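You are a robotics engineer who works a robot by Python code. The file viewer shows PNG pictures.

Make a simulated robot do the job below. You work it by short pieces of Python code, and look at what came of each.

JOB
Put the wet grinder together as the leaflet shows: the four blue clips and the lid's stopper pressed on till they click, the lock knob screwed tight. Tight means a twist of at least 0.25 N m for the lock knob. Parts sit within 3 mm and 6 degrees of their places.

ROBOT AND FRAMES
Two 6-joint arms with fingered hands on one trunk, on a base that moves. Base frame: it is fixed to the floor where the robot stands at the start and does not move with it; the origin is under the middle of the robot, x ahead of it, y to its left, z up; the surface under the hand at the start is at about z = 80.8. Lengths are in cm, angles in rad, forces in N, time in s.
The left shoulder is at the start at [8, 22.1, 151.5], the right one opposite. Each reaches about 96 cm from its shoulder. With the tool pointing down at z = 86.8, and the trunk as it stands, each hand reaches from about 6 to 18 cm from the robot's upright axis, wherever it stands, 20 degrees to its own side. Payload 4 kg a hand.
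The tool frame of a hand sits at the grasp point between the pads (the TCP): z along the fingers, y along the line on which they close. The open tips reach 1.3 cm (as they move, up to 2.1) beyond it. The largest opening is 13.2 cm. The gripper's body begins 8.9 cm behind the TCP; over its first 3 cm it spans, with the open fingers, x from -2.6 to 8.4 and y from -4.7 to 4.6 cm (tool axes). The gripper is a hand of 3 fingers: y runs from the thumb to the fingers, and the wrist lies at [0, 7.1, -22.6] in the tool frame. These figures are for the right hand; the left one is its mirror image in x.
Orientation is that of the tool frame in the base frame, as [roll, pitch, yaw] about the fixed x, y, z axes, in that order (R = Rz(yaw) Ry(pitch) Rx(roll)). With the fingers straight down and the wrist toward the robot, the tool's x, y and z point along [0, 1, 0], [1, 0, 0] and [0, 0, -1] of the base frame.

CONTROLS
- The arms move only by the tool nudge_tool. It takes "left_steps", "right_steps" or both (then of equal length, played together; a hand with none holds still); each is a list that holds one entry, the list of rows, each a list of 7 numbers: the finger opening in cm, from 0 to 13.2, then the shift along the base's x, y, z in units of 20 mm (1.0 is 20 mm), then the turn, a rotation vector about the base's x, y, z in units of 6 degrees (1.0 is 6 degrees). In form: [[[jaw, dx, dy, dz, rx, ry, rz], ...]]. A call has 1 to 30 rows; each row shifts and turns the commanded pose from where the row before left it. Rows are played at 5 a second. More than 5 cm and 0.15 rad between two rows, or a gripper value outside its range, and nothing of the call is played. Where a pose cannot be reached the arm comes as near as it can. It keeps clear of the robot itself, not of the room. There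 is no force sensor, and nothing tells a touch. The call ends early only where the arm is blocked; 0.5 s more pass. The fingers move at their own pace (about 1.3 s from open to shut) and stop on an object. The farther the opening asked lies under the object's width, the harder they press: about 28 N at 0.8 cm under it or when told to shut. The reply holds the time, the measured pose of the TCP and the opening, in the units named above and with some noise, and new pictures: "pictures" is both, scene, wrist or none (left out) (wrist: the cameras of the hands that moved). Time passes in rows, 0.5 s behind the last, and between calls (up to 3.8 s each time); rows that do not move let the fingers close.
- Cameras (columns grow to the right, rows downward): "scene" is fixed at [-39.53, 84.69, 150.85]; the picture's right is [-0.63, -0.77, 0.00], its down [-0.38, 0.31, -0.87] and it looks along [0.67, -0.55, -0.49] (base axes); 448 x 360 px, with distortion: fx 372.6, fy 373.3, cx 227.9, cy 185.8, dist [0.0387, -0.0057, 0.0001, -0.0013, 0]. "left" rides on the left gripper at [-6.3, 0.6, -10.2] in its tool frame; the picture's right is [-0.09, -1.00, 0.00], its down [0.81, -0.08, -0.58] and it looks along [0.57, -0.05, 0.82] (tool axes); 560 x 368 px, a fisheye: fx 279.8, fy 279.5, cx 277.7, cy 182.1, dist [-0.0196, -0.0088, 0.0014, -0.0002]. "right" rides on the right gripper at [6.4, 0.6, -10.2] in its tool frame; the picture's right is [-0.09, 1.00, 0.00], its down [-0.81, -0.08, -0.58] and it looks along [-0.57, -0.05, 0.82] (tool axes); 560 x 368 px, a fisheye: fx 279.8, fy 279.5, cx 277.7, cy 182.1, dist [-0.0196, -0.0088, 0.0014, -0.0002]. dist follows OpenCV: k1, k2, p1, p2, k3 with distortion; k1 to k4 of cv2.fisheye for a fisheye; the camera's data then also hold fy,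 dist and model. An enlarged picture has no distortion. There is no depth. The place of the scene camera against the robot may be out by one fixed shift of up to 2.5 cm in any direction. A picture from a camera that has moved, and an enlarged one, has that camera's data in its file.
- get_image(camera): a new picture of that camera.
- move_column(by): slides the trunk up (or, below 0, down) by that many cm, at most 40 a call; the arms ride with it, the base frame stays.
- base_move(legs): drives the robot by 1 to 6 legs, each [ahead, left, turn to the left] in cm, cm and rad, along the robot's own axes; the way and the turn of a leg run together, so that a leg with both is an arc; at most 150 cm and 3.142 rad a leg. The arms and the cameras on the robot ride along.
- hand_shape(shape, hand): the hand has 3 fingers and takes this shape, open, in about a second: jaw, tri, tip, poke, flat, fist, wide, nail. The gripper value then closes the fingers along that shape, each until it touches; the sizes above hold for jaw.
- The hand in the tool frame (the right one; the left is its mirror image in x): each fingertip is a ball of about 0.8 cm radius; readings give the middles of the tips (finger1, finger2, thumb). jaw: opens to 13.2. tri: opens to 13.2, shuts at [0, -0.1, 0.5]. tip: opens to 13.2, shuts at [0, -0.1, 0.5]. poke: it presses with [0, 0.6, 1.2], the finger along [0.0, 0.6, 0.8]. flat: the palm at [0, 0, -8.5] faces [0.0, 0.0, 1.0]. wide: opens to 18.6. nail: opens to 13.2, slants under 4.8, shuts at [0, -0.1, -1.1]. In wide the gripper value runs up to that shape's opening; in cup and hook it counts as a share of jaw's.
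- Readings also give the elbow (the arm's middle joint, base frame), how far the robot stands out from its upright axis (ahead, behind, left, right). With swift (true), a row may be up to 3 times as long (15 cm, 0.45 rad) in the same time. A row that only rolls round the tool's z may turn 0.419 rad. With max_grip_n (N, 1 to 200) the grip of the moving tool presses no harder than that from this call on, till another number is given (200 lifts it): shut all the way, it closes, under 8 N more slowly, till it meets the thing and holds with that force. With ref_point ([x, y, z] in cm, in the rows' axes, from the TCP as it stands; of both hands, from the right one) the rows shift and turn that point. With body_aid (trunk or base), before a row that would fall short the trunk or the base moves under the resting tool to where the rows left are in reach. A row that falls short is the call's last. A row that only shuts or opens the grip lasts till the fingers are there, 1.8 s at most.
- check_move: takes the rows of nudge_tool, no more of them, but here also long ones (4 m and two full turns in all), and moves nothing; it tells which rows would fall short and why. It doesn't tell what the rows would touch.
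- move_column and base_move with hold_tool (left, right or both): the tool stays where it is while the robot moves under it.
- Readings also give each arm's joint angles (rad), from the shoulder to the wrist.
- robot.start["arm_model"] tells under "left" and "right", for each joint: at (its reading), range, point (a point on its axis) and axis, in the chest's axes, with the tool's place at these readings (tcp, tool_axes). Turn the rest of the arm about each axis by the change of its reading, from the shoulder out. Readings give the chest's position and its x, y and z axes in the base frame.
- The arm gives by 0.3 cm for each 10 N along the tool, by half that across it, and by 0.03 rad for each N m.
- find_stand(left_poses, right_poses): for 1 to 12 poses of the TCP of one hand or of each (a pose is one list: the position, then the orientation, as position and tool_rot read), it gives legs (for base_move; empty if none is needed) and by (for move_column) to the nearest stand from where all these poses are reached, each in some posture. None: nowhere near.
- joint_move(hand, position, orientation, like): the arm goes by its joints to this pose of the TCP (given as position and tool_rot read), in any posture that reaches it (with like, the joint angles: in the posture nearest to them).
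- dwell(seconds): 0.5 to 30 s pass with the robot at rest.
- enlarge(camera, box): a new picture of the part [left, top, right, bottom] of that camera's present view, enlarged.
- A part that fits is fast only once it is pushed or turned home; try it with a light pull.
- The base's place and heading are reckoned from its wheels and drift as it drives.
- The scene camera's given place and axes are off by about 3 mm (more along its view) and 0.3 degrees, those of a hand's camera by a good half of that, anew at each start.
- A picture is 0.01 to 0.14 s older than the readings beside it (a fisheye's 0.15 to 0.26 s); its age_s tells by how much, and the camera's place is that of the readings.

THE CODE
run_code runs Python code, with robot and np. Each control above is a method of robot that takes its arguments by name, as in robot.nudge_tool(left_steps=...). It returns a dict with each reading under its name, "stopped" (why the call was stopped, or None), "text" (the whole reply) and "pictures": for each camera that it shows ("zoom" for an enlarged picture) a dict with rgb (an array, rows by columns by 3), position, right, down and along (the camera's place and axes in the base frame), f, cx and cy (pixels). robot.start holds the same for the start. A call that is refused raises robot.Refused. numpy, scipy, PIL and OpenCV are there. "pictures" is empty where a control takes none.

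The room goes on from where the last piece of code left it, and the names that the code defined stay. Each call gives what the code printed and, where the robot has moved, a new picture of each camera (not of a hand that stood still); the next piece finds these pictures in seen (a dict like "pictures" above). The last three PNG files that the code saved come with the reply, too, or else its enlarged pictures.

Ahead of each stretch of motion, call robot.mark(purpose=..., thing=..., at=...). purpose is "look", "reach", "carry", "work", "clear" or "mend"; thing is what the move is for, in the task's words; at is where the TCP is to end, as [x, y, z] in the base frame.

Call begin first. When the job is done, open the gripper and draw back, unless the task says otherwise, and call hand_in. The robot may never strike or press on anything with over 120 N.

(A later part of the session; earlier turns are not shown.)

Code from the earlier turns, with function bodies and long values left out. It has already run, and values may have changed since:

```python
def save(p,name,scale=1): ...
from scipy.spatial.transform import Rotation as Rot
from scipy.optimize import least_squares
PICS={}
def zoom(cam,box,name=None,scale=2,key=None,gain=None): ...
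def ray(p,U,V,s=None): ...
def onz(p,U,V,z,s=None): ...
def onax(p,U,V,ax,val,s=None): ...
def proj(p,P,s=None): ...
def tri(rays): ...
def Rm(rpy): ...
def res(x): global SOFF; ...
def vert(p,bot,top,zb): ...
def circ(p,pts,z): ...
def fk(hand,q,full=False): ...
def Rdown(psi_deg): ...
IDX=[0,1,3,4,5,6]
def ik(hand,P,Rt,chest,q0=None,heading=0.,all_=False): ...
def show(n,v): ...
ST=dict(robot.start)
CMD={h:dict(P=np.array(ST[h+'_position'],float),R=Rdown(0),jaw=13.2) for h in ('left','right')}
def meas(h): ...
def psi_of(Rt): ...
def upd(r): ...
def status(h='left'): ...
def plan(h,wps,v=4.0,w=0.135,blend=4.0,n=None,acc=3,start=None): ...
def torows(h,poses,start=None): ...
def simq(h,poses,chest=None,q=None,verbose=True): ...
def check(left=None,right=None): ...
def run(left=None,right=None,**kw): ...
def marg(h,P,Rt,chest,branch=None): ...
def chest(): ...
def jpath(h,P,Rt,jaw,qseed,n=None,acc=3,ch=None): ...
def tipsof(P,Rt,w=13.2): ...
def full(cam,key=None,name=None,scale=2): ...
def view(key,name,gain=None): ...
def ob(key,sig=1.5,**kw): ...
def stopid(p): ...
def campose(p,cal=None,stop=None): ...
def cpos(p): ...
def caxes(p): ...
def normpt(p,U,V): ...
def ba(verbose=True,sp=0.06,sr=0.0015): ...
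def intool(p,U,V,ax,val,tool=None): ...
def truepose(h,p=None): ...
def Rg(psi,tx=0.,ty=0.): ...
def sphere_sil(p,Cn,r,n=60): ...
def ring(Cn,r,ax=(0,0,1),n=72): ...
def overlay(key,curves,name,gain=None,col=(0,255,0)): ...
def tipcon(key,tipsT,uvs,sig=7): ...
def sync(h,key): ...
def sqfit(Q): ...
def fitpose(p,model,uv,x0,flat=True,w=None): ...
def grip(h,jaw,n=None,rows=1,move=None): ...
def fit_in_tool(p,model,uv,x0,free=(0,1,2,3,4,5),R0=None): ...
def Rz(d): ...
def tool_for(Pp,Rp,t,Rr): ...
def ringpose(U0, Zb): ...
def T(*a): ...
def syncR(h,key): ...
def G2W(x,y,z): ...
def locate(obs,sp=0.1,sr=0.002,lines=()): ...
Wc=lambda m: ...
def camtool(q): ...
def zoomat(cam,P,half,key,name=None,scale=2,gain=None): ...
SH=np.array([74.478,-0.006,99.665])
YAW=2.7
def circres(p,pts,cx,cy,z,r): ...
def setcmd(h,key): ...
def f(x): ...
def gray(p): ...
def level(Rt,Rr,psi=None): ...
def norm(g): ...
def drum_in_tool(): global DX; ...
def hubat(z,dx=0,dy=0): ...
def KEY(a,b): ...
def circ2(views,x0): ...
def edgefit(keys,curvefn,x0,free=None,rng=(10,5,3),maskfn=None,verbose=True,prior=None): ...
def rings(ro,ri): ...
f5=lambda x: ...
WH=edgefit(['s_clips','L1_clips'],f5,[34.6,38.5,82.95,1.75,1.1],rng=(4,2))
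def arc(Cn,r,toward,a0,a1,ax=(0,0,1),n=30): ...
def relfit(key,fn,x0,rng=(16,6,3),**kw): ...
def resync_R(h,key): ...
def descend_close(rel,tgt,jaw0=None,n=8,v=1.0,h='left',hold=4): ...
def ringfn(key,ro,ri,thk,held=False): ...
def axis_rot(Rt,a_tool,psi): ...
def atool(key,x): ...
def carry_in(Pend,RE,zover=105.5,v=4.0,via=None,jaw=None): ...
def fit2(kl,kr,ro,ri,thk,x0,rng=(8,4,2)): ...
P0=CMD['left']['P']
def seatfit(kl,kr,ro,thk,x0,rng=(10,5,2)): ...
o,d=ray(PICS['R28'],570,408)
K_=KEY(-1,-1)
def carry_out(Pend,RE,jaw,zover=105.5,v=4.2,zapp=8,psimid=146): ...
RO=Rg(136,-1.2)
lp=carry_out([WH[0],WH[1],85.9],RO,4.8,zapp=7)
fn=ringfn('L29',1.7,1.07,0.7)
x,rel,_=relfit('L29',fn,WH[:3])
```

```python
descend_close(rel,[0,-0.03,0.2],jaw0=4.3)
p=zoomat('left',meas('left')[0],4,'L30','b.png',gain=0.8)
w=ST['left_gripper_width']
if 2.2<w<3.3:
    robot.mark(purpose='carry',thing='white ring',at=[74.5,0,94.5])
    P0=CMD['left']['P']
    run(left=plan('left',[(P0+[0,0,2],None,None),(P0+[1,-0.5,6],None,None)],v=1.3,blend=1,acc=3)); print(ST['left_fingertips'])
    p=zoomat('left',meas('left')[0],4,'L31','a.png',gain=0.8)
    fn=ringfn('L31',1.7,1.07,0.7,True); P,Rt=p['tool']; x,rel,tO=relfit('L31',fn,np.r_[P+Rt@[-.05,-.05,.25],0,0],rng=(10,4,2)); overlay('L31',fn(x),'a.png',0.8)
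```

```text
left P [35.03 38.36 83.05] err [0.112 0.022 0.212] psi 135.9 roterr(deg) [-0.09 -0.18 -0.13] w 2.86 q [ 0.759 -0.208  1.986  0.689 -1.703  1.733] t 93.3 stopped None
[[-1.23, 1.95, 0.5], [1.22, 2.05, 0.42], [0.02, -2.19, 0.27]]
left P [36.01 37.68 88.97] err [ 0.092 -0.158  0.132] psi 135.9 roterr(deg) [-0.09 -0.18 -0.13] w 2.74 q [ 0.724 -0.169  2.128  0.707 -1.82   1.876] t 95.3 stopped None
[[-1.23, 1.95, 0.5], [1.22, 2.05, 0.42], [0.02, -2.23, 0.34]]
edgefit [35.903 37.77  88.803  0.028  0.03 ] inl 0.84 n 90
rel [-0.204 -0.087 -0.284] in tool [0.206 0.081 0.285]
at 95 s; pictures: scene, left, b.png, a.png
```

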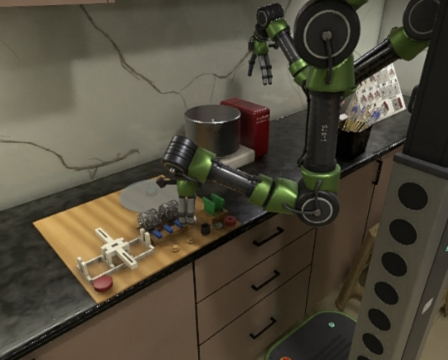

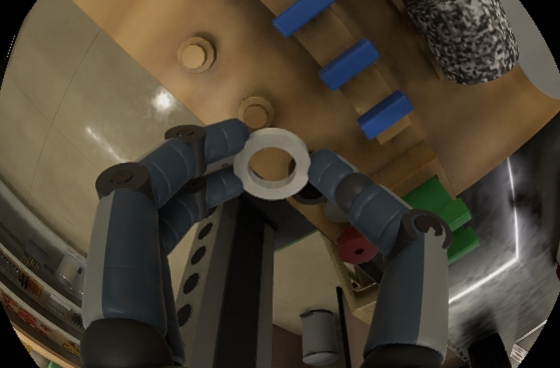

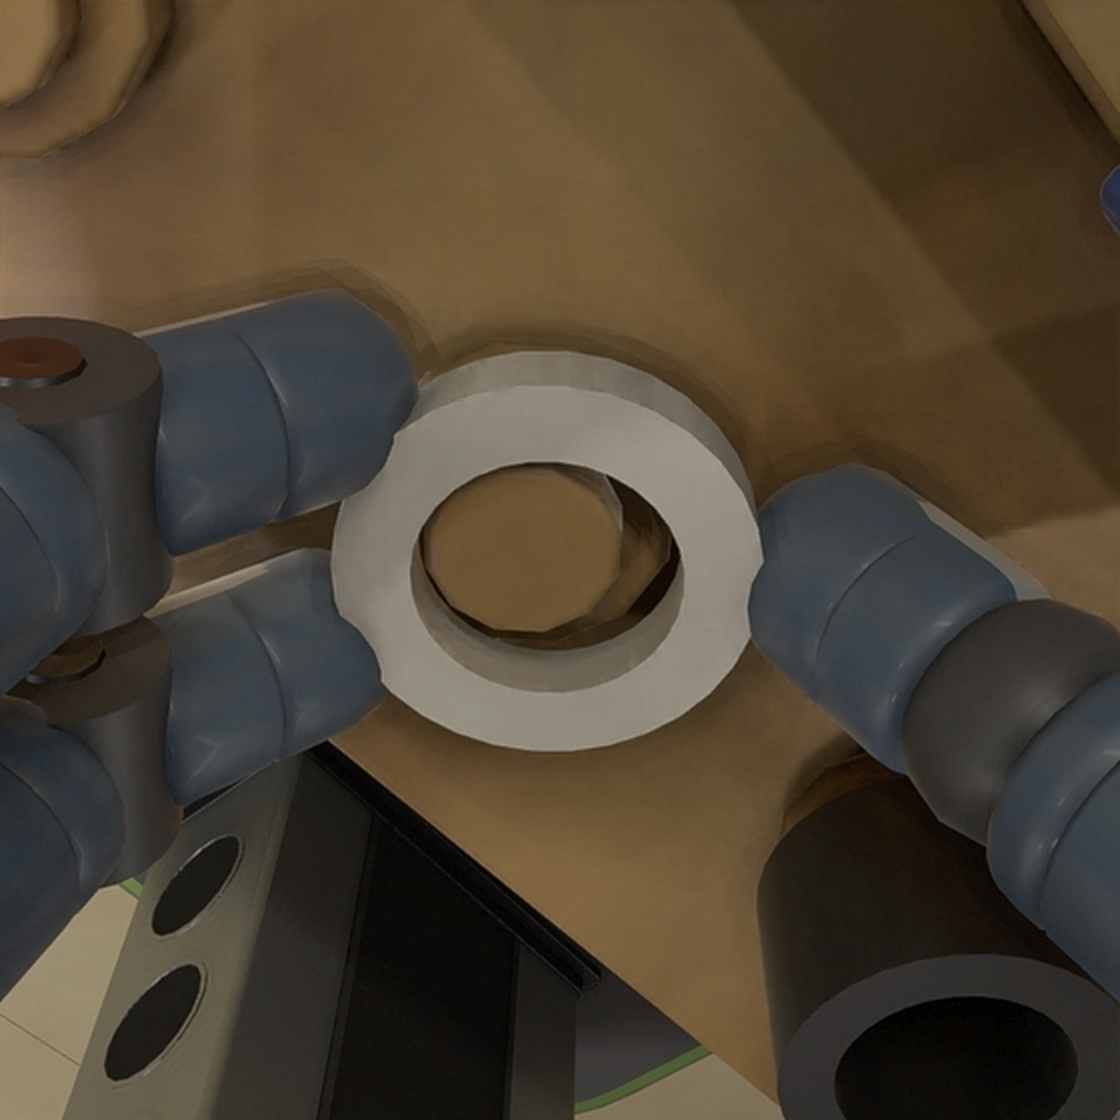

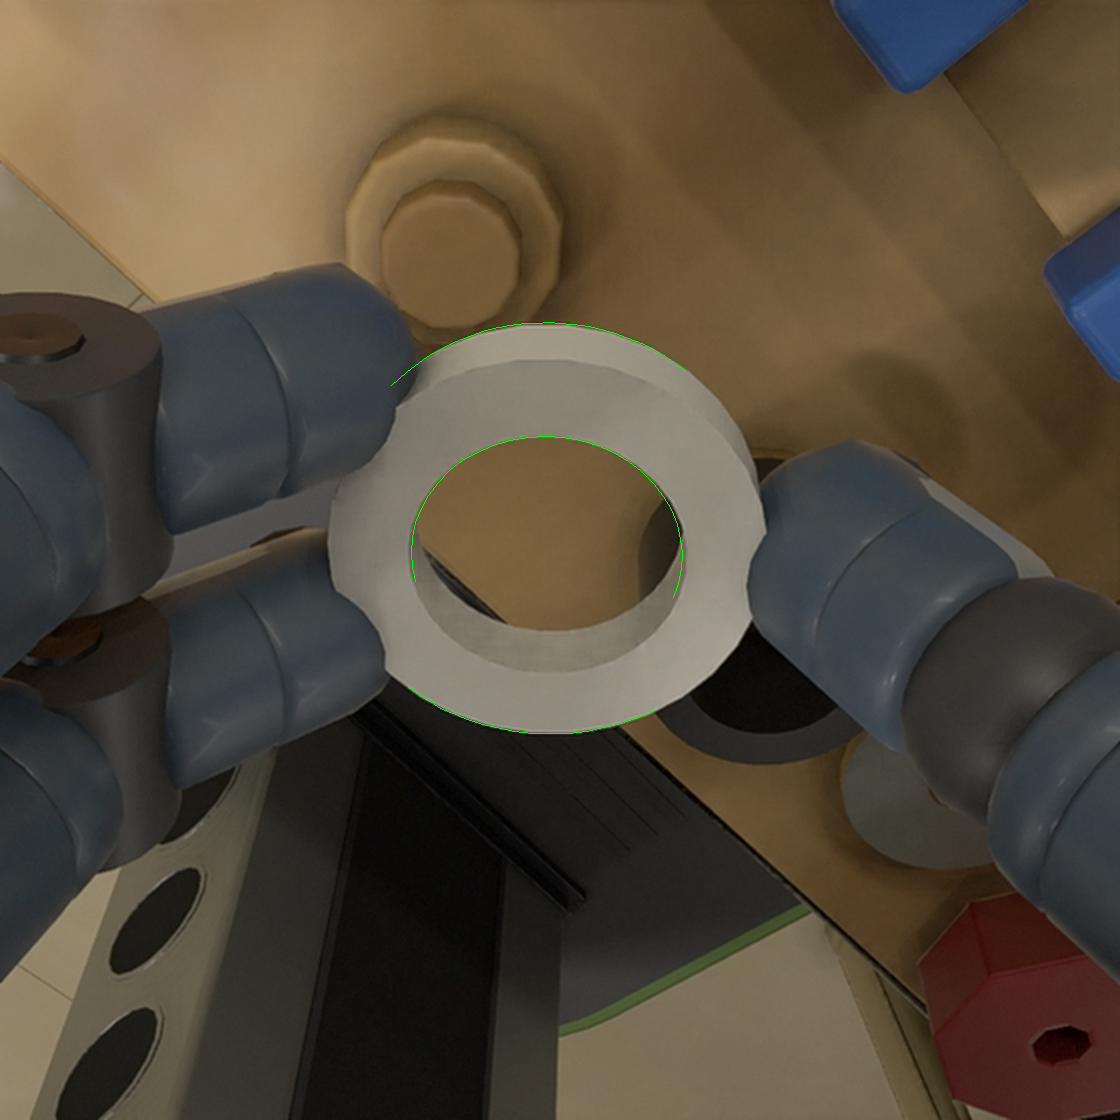

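```python
aO=atool('L31',x)*0.6+np.array(CMD['left']['R'].T@[0,0,1])*0.4; aO/=np.linalg.norm(aO); setcmd('left','L31')
RE=axis_rot(CMD['left']['R'],aO,138)
PE=np.array([SH[0],SH[1],101.0])-RE@tO
lp=carry_in(PE,RE); run(left=lp)
p=zoomat('left',meas('left')[0]-[0,0,1.5],4.5,'L32','a.png',gain=0.6)
```

```text
sync [ 0.094 -0.046  0.127]
left rows 18 max ik err 0.00 at 0 
 min [-0.281 -0.153  1.038  0.275 -1.798  1.921] 
 max [ 0.686  0.828  2.178  0.695 -1.243  2.697] 
 end [-0.281  0.828  1.038  0.276 -1.243  2.676]
min z near rim 105.17131045950869
left P [ 74.72  -0.04 101.36] err [ 0.045 -0.124  0.071] psi 138.2 roterr(deg) [-0.08 -0.01  0.19] w 2.74 q [-0.288  0.817  1.079  0.267 -1.264  2.693] t 99.9 stopped None
at 100 s; pictures: scene, left, a.png
```

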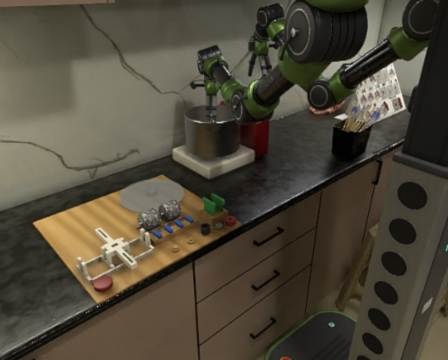

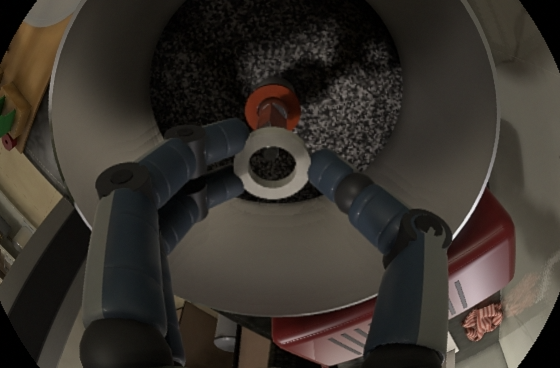

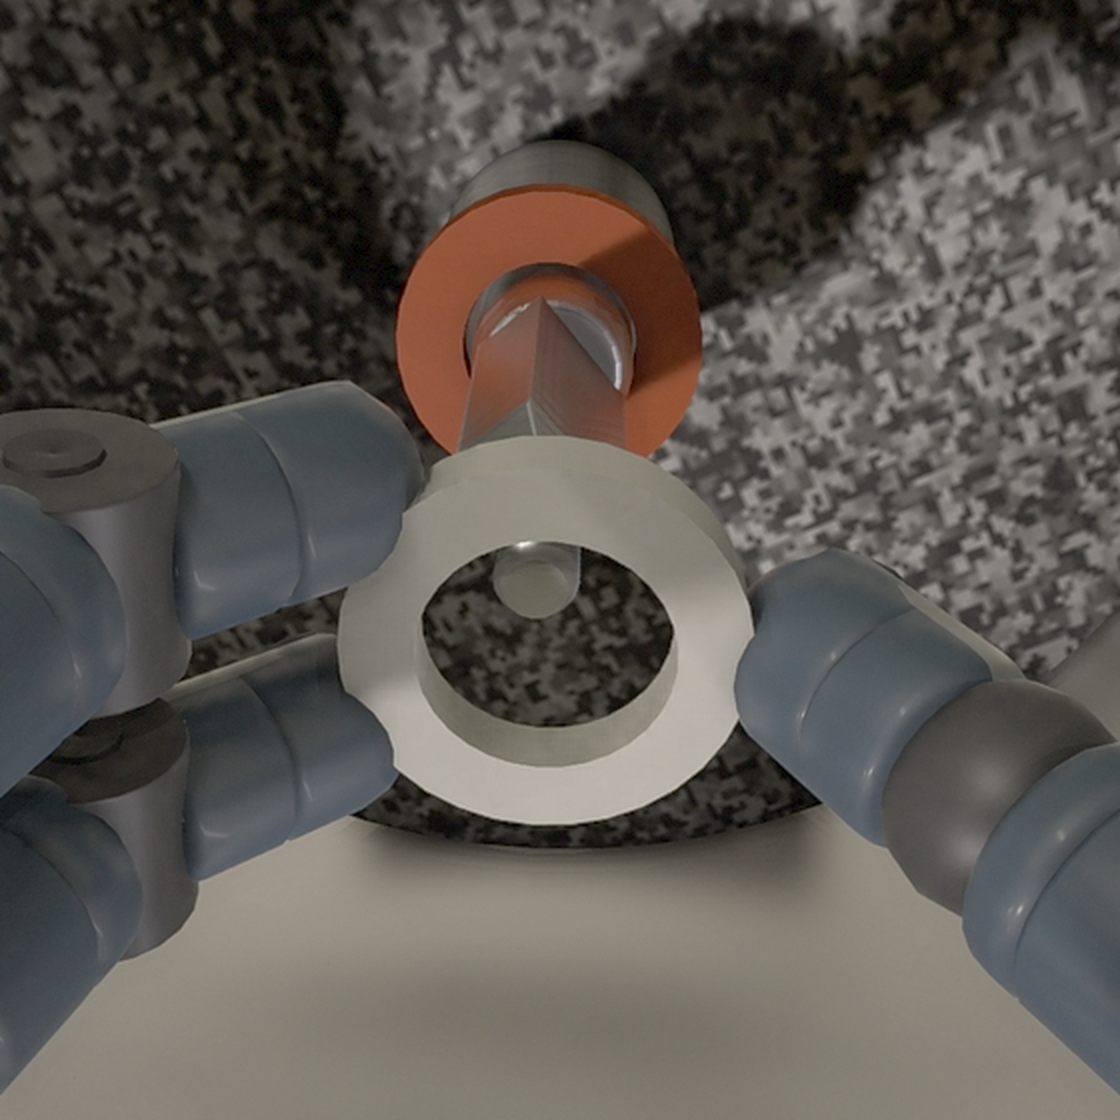

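```python
p=zoomat('left',meas('left')[0]-[0,0,1.5],4.5,'L32b','a.png',gain=0.6); zoomat('right',[74.5,0,98],6,'R32','b.png',gain=0.7);
print(PICS['L32']['tool'][0],p['tool'][0],CMD['left']['P'],p['cx']-PICS['L32']['cx'],p['cy']-PICS['L32']['cy'])
```

```text
[ 74.762   0.058 101.316] [ 74.762   0.058 101.316] [ 74.675   0.084 101.289] 0.0 0.0
at 100 s; pictures: a.png, b.png
```

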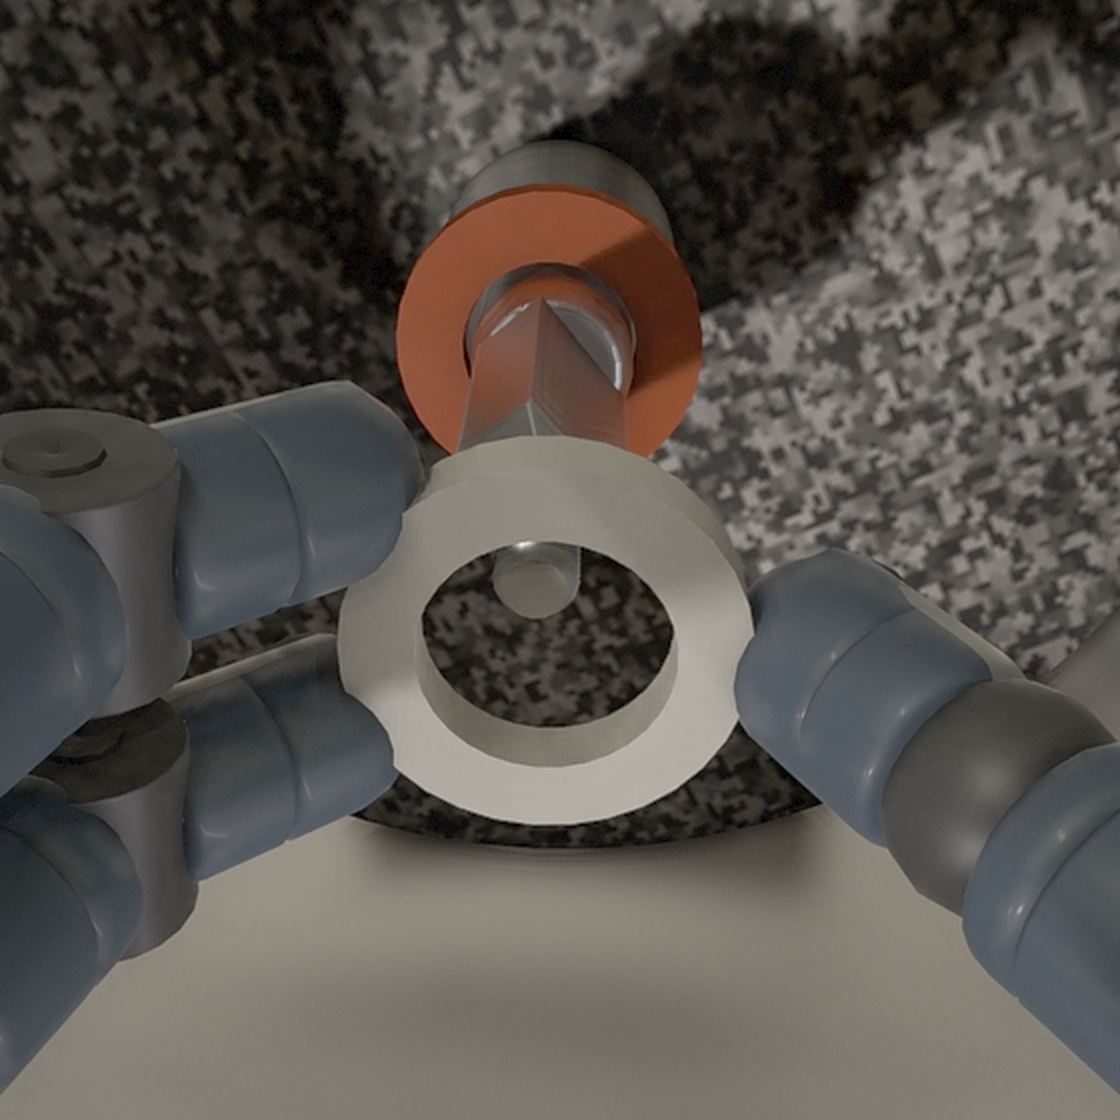

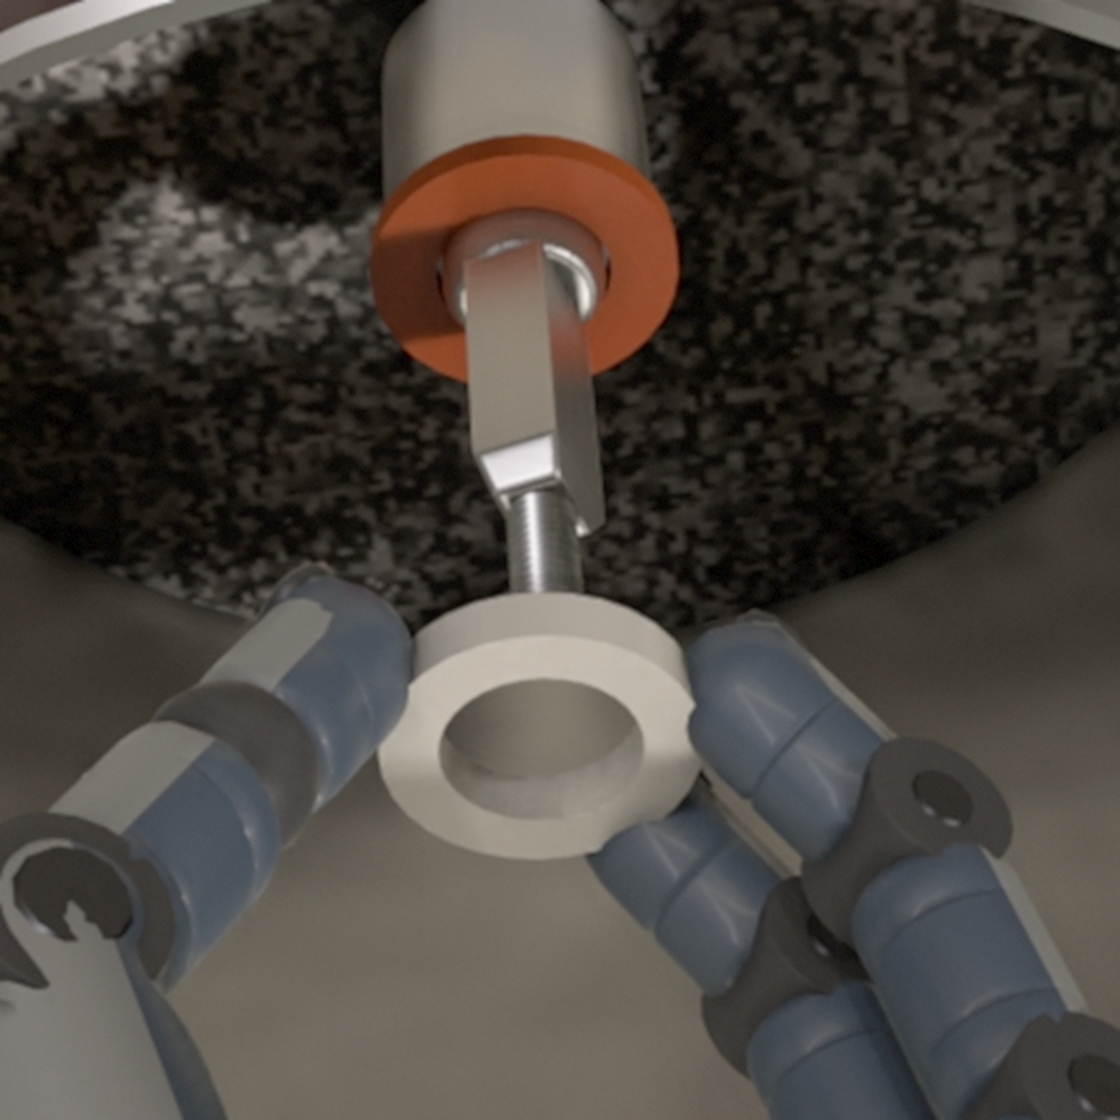

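```python
locate([('R32',KEY(-1,-1),553,432),('R32',KEY(-1,1),606,523),('R32',KEY(1,-1),474,452)])
locate([('L32',SH,534,587),('L32',KEY(1,1),529,399)])
P,Rt=truepose('left',PICS['L32']); x=fit2('L32','R32',1.7,1.07,0.7,np.r_[P+Rt@tO,0,0])
P0=CMD['left']['P']; d=np.r_[SH[:2]-x[:2],0]+[0.03,0.03,0]
lp=plan('left',[(P0+d+[0,0,-1.0],None,None),(P0+d+[0,0,94.55-x[2]],None,None)],v=0.9,blend=0.5,acc=4)
if np.linalg.norm(d)<0.4 and abs(x[3])<0.08 and abs(x[4])<0.08:
    run(left=lp)
    p=zoomat('left',meas('left')[0]+[0,0,1],4.5,'L33','a.png',gain=0.6); zoomat('right',[74.5,0,95],5,'R33','b.png',gain=0.7);
```

```text
stop [-0.025  0.048  0.008] [ 0.032 -0.004  0.003] res(cm) [ 0.02 -0.02 -0.03  0.    0.01  0.03]
stop [ 0.039 -0.035  0.021] [-0.008 -0.014  0.006] res(cm) [ 0.  0.  0. -0.]
edgefit [ 74.673   0.    101.158  -0.003   0.017] inl 0.75 n 177
off shaft [0.195 0.006] in tool [0.108 0.08  0.178]
left P [74.47  0.08 94.74] err [-0.04  -0.027  0.059] psi 138.2 roterr(deg) [-0.08 -0.01  0.19] w 2.75 q [-0.286  0.773  0.965  0.284 -1.112  2.646] t 102.6 stopped None
at 103 s; pictures: scene, left, a.png, b.png
```

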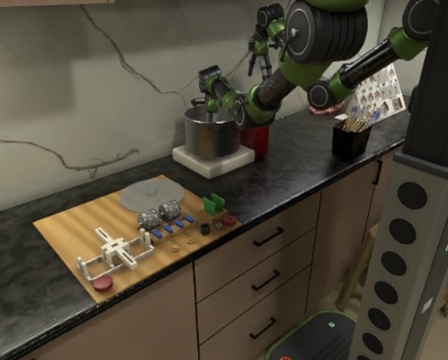

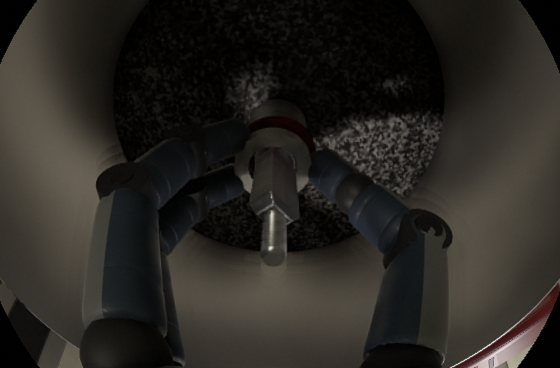

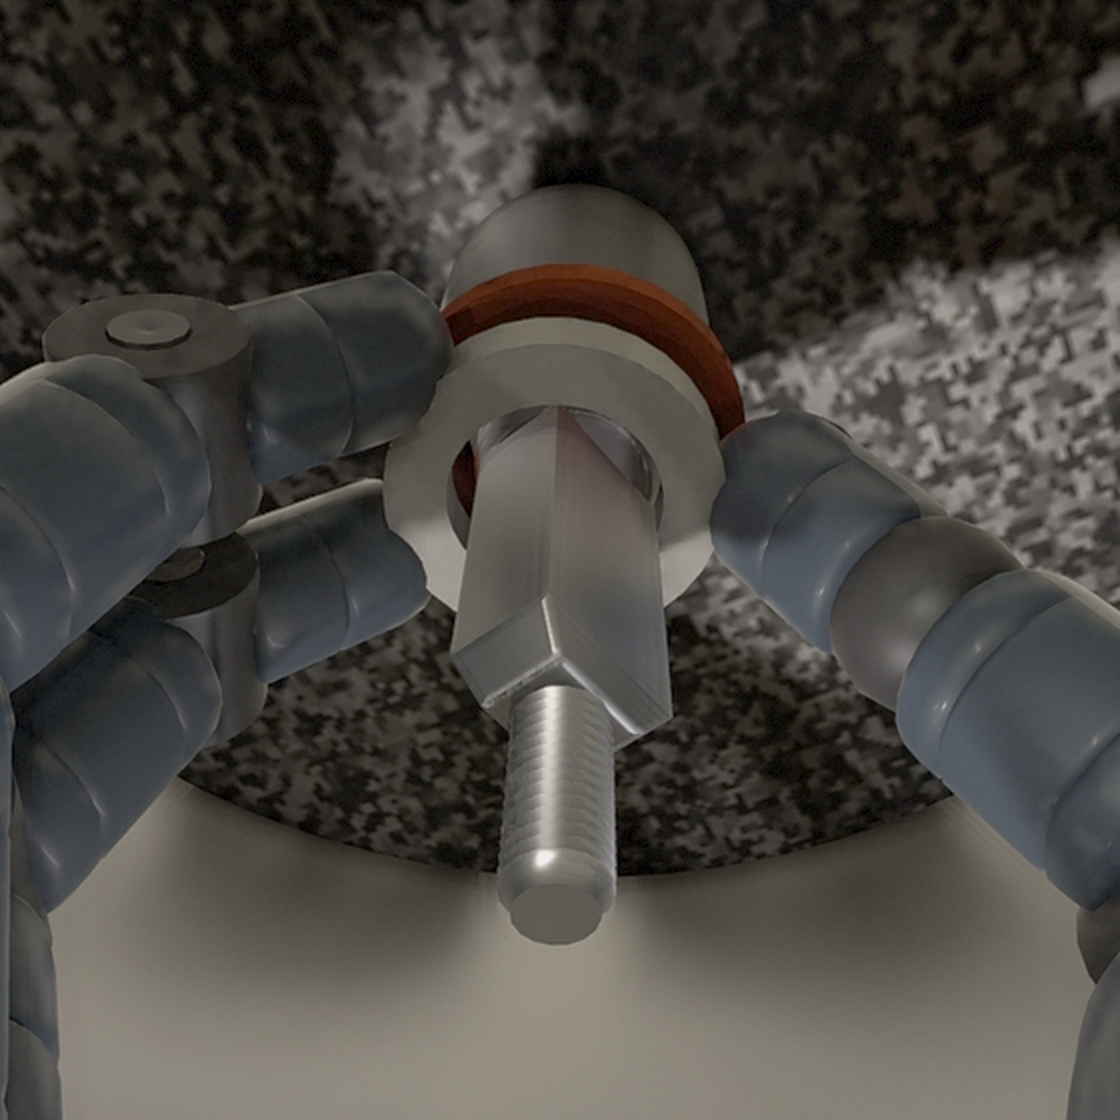

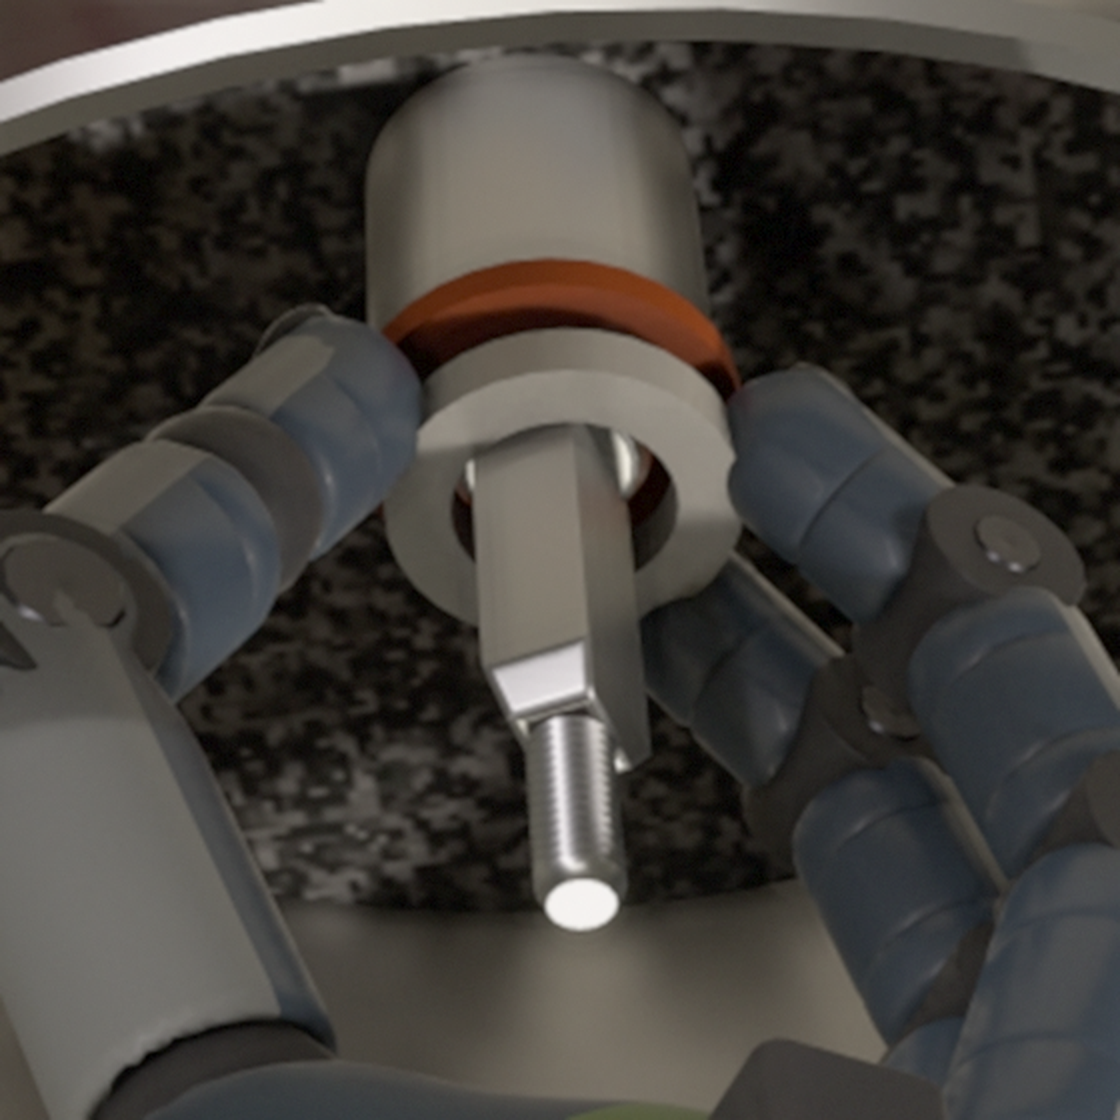

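```python
c=CMD['left']; P1=c['P']+c['R']@np.array([0,-0.09,0]); P2=P1+[0,0,-0.17]
run(left=[(P1,c['R'],0.0),(P2,c['R'],0.0),(P2,c['R'],0.0)])
robot.mark(purpose='clear',thing='white ring',at=P2.tolist())
grip('left',4.8,rows=2)
p=zoomat('left',meas('left')[0]+[0,0,1],4.5,'L34','a.png',gain=0.6); zoomat('right',[74.5,0,95],5,'R34','b.png',gain=0.7);
```

```text
left P [74.55 -0.   94.66] err [-0.027 -0.047  0.151] psi 138.2 roterr(deg) [-0.04  0.04  0.19] w 2.76 q [-0.286  0.778  0.951  0.286 -1.105  2.644] t 103.3 stopped None
left P [74.52  0.09 94.47] err [-0.057  0.043 -0.039] psi 138.2 roterr(deg) [-0.12  0.11  0.19] w 4.82 q [-0.286  0.777  0.951  0.286 -1.103  2.642] t 104.7 stopped None
[[-1.23, 3.23, 0.47], [1.19, 3.08, 0.49], [-0.05, -3.26, 0.43]]
at 105 s; pictures: scene, left, a.png, b.png
```

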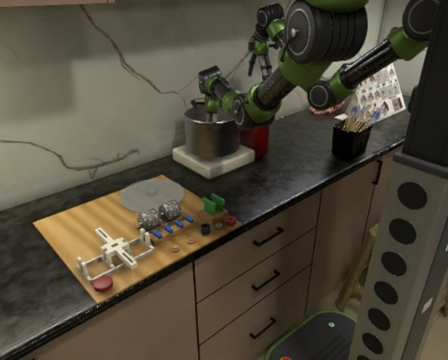

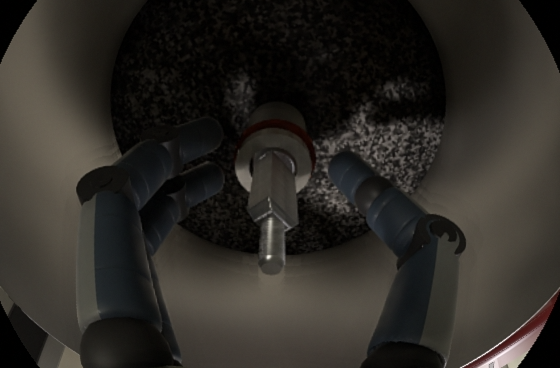

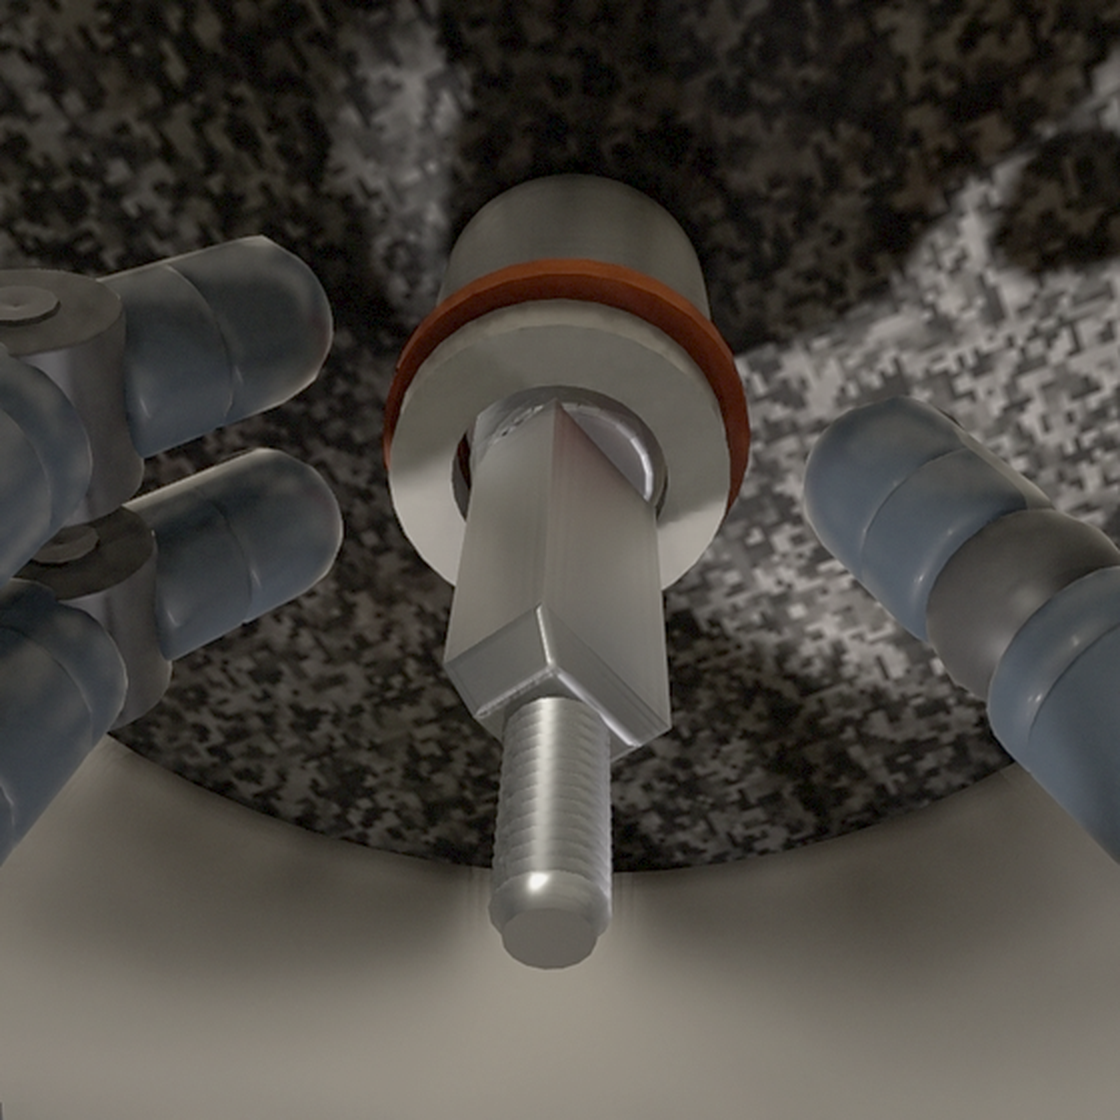

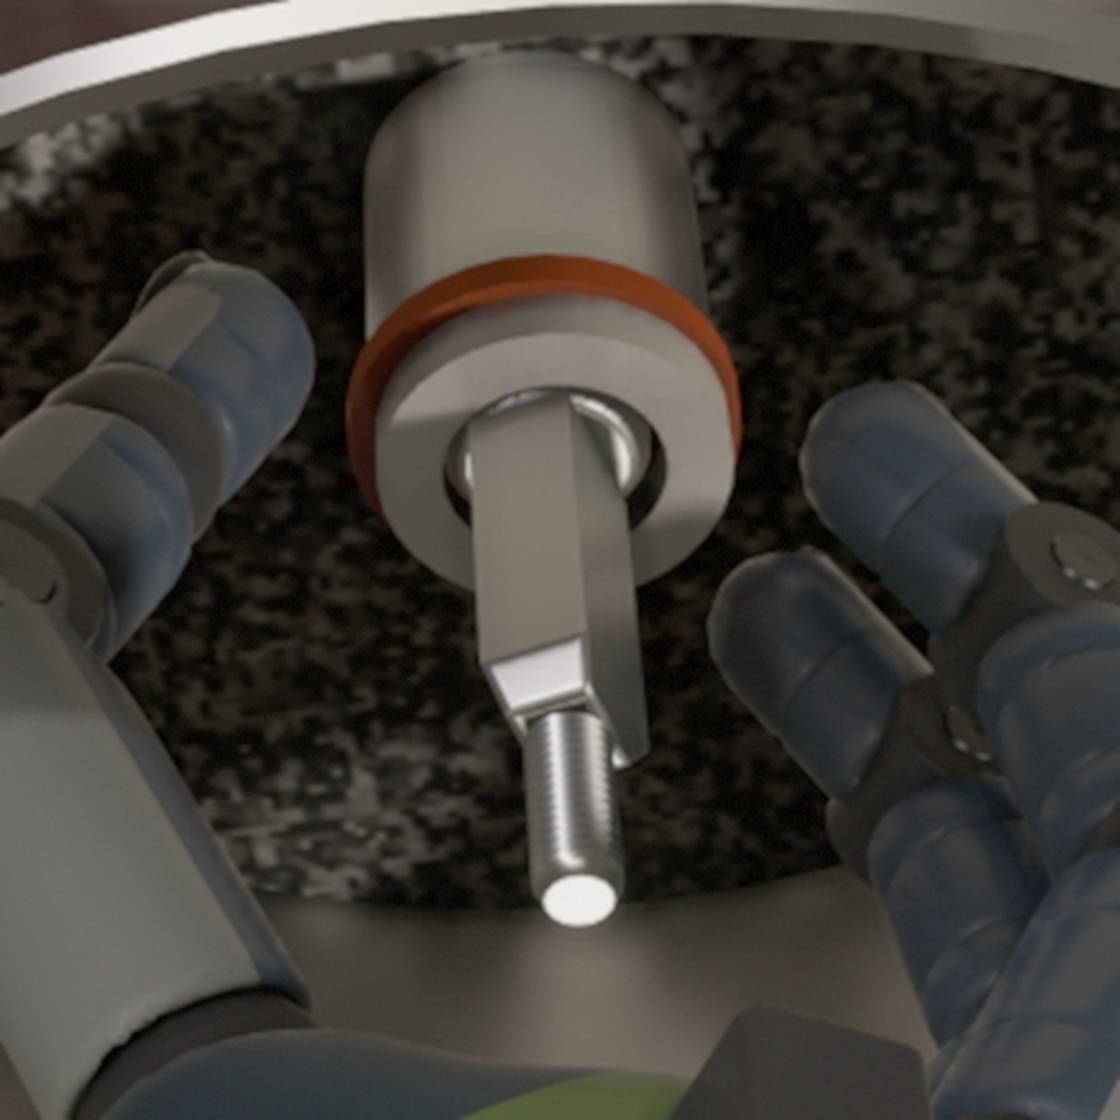

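```python
A=PICS['s_frame']; ZB=81.43
def fm(x,pts):
    return np.array(pts)@Rz(np.degrees(x[2])).T+[x[0],x[1],ZB]
def fobs(d):
    a,b,hr,hx,hy,hz,qx,qy,al,aw,s0,s1,sw=d
    return [([-a,b,0],(238,754)),([-a,-b,0],(1013,362)),([a,b,0],(89,570)),([-a,b,hr],(225,707)),([-a,-b,hr],(1007,315)),([a,b,hr],(75,525)),([a,-b,hr],(838,168)),
     ([hx,hy,hz],(393,281)),([hx,-hy,hz],(581,197)),([-hx,-hy,hz],(665,281)),([-hx,hy,hz],(474,372)),
     ([qx,qy,hz],(481,286)),([qx,-qy,hz],(554,252)),([-qx,-qy,hz],(579,277)),([-qx,qy,hz],(504,309)),
     ([al,aw,hz],(294,97)),([al,-aw,hz],(357,68)),([-al,-aw,hz],(797,489)),([-al,aw,hz],(729,528)),
     ([s1,sw,hz],(330,98)),([s1,-sw,hz],(350,89)),([s0,-sw,hz],(445,185)),([s0,sw,hz],(424,195)),
     ([-s0,sw,hz],(616,380)),([-s0,-sw,hz],(640,370)),([-s1,-sw,hz],(757,485)),([-s1,sw,hz],(734,496))]
def f(x):
    o=fobs(x[3:]); return (proj(A,fm(x,[q[0] for q in o]))-np.array([q[1] for q in o])).ravel()
s=least_squares(f,[41,58.5,0.05,3.8,9.4,1.3,2,2.3,5.2,.55,.85,10,.8,4.5,9,.25],loss='soft_l1'); FX=s.x; print(FX,np.degrees(FX[2]),np.abs(s.fun).max())
def floc(uv,ax,val):
    o,d=ray(A,*uv); Rr=Rz(np.degrees(FX[2])); o=Rr.T@(o-[FX[0],FX[1],ZB]); d=Rr.T@d; return o+d*(val-o[ax])/d[ax]
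b=FX[4]
print('outer fork +y face',[floc(q,1,b) for q in [(187,658),(155,528),(128,497),(148,600),(100,455),(80,438),(105,545),(135,592)]])
print('prong side',[floc(q,2,FX[5]) for q in [(187,658),(217,644),(258,686)]])
print('inner fork',[floc(q,2,FX[5]) for q in [(500,555),(533,538),(468,520),(499,507)]])
print('inner prong top',[floc(q,2,5.4) for q in [(362,303),(395,289),(414,356),(448,341),(440,375),(586,200),(618,187),(648,248),(675,238)]])
print('hub bottom',floc((488,420),1,FX[7]),floc((740,577),1,FX[12]))
```

```text
[41.002 58.748  0.05   3.79   9.494  1.342  1.985  2.28   5.213  0.56   0.889 10.108  0.799  4.433  9.402  0.27 ] 2.850092134992951 3.844210894707203
outer fork +y face [array([-1.925,  9.494,  1.397]), array([-1.96 ,  9.494,  4.992]), array([-0.614,  9.494,  4.956]), array([-0.178,  9.494,  1.83 ]), array([0.628, 9.494, 5.302]), array([1.771, 9.494, 5.043]), array([1.961, 9.494, 1.953]), array([0.625, 9.494, 1.516])]
prong side [array([-1.862,  9.476,  1.342]), array([-1.883,  8.826,  1.342]), array([-3.665,  8.735,  1.342])]
inner fork [array([-3.374,  3.093,  1.342]), array([-3.358,  2.304,  1.342]), array([-1.866,  3.08 ,  1.342]), array([-1.934,  2.378,  1.342])]
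inner prong top [array([1.524, 3.186, 5.4  ]), array([1.492, 2.428, 5.4  ]), array([-0.928,  3.174,  5.4  ]), array([-0.954,  2.396,  5.4  ]), array([-1.895,  3.053,  5.4  ]), array([ 1.563, -2.23 ,  5.4  ]), array([ 1.511, -3.001,  5.4  ]), array([-0.957, -2.407,  5.4  ]), array([-1.04, -3.03,  5.4 ])]
hub bottom [-2.044  2.28   3.813] [-10.265   0.799   3.917]
at 105 s; pictures: none, as the robot has not moved
```

```python
def Ry(d): return Rot.from_euler('y',d,degrees=True).as_matrix()
def Rx(d): return Rot.from_euler('x',d,degrees=True).as_matrix()
FY=np.degrees(FX[2])
def Rfr(yaw,tau): return Rz(yaw)@Ry(-tau)@Rg(90,-0.8)
print(Rfr(0,15)[:,2])
for cz in (146,148):
  for tau in (15,20):
    ch=chest()+[0,0,cz-140]
    print(cz,tau)
    for nm,P,yw in (('pick',[41,58.75,85.9],FY),('lift',[41,58.75,93],FY),('over',[74.5,0,107.5],YAW),('place',[74.5,0,94.8],YAW)):
        q,e=ik('left',P,Rfr(yw,tau),ch,q0=np.array([.3,.6,0,1.2,.6,-1.5,1.3])); print('  ',nm,q[IDX].round(2),round(e,2))
```

```text
[ 0.259  0.014 -0.966]
146 15
   pick [ 1.02  0.37  1.17  0.6  -1.97  0.63] 0.0
   lift [ 1.01  0.3   1.44  0.66 -2.01  0.78] 2.84
   over [-0.25  0.76  1.14  0.59 -1.46  1.84] 0.0
   place [-0.25  0.74  0.81  0.64 -1.17  1.63] 0.0
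146 20
   pick [ 1.05  0.34  1.2   0.65 -1.95  0.56] 0.0
   lift [ 1.04  0.28  1.46  0.71 -2.01  0.72] 2.18
   over [-0.26  0.7   1.23  0.56 -1.42  1.81] 0.0
   place [-0.26  0.67  0.93  0.62 -1.13  1.62] 0.0
148 15
   pick [ 1.02  0.38  1.1   0.59 -1.91  0.59] 0.0
   lift [ 1.01  0.32  1.37  0.64 -2.01  0.73] 1.88
   over [-0.25  0.75  1.1   0.59 -1.42  1.81] 0.0
   place [-0.25  0.76  0.72  0.66 -1.11  1.59] 0.0
148 20
   pick [ 1.05  0.35  1.13  0.64 -1.9   0.52] 0.0
   lift [ 1.04  0.3   1.39  0.69 -2.01  0.67] 1.27
   over [-0.26  0.69  1.2   0.57 -1.38  1.79] 0.0
   place [-0.26  0.68  0.85  0.64 -1.08  1.57] 0.0
at 105 s; pictures: none, as the robot has not moved
```

```python
robot.mark(purpose='clear',thing='white ring',at=[74.5,0,104.5])
r=upd(robot.move_column(by=10,hold_tool='right')); CMD['left']['P']=CMD['left']['P']+[0,0,10]; status('left'); status('right')
TAU=18; RF=Rfr(FY,TAU); FC=np.array([FX[0],FX[1],ZB])
P0=CMD['left']['P']
lp=plan('left',[([71,6,106],None,None),([62,30,102],Rz(22)@RF,8.2),([48,55,93],RF,None),(FC+[0.3,0,8.0],None,None)],v=4.2,blend=6)
simq('left',lp); print(np.array([q[0] for q in lp])); check(lp)
```

```text
left P [ 74.57   0.07 104.34] err [-0.007  0.023 -0.169] psi 138.2 roterr(deg) [-0.04  0.04  0.19] w 4.82 q [-0.286  0.777  0.944  0.286 -1.098  2.641] t 106.8 stopped None
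right P [ 69.45 -19.71 113.93] err [-0.05 -0.21 -0.07] psi 164.9 roterr(deg) [ 0.12  0.   -0.08] w 13.19 q [-0.079  0.585  1.578 -0.216 -1.492 -2.859] t 106.8 stopped None
left rows 20 max ik err 0.00 at 17 
 min [-0.268  0.215  0.995  0.299 -1.943  0.583] 
 max [ 1.034  0.749  1.688  0.761 -1.131  2.626] 
 end [ 1.034  0.351  1.175  0.629 -1.943  0.583]
[[ 73.91    1.157 104.787]
 [ 72.578   3.379 105.338]
 [ 70.789   6.829 105.677]
 [ 69.328  10.46  105.257]
 [ 67.949  14.137 104.644]
 [ 66.57   17.814 104.031]
 [ 65.191  21.491 103.418]
 [ 63.809  25.165 102.801]
 [ 62.319  28.757 102.054]
 [ 60.675  32.227 101.116]
 [ 58.876  35.578  99.992]
 [ 57.024  38.887  98.801]
 [ 55.171  42.195  97.61 ]
 [ 53.318  45.504  96.419]
 [ 51.465  48.812  95.228]
 [ 49.6    52.106  94.032]
 [ 47.324  54.908  92.682]
 [ 44.447  56.988  91.106]
 [ 42.35   58.161  89.989]
 [ 41.302  58.748  89.43 ]]
every row is in reach
left fingertips at the last pose, as now bent (base frame): [[42.4, 62.0, 89.3], [40.1, 61.8, 88.6], [41.6, 55.5, 88.9]]
at 107 s; pictures: scene, left
```

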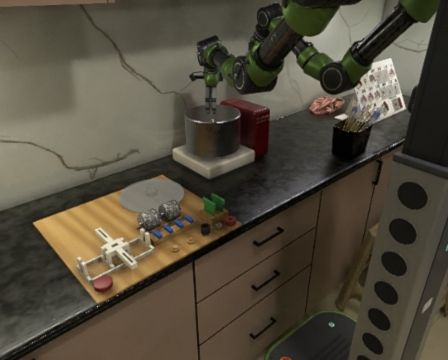

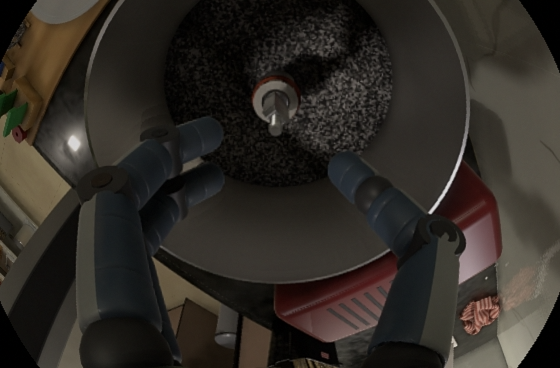

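```python
lp=plan('left',[([71,6,106.6],None,None),([62,30,103],Rz(22)@RF,8.2),([48,55,93],RF,None),(FC+[0.1,0,8.0],None,None)],v=4.2,blend=6)
simq('left',lp)
robot.mark(purpose='reach',thing='roller frame',at=(FC+[0,0,4.5]).tolist())
run(left=lp)
p=zoomat('left',FC+[0,0,5.2],5.5,'L35','a.png'); full('left','L35f','b.png');
```

```text
left rows 20 max ik err 0.00 at 17 
 min [-0.268  0.219  0.997  0.298 -1.947  0.582] 
 max [ 1.038  0.75   1.706  0.762 -1.133  2.627] 
 end [ 1.038  0.348  1.18   0.628 -1.947  0.582]
left P [40.94 58.66 89.49] err [-0.162 -0.088  0.06 ] psi 93.1 roterr(deg) [-0.03  0.18 -0.02] w 7.97 q [ 1.037  0.332  1.218  0.634 -1.962  0.593] t 111.9 stopped None
at 112 s; pictures: scene, left, a.png, b.png
```

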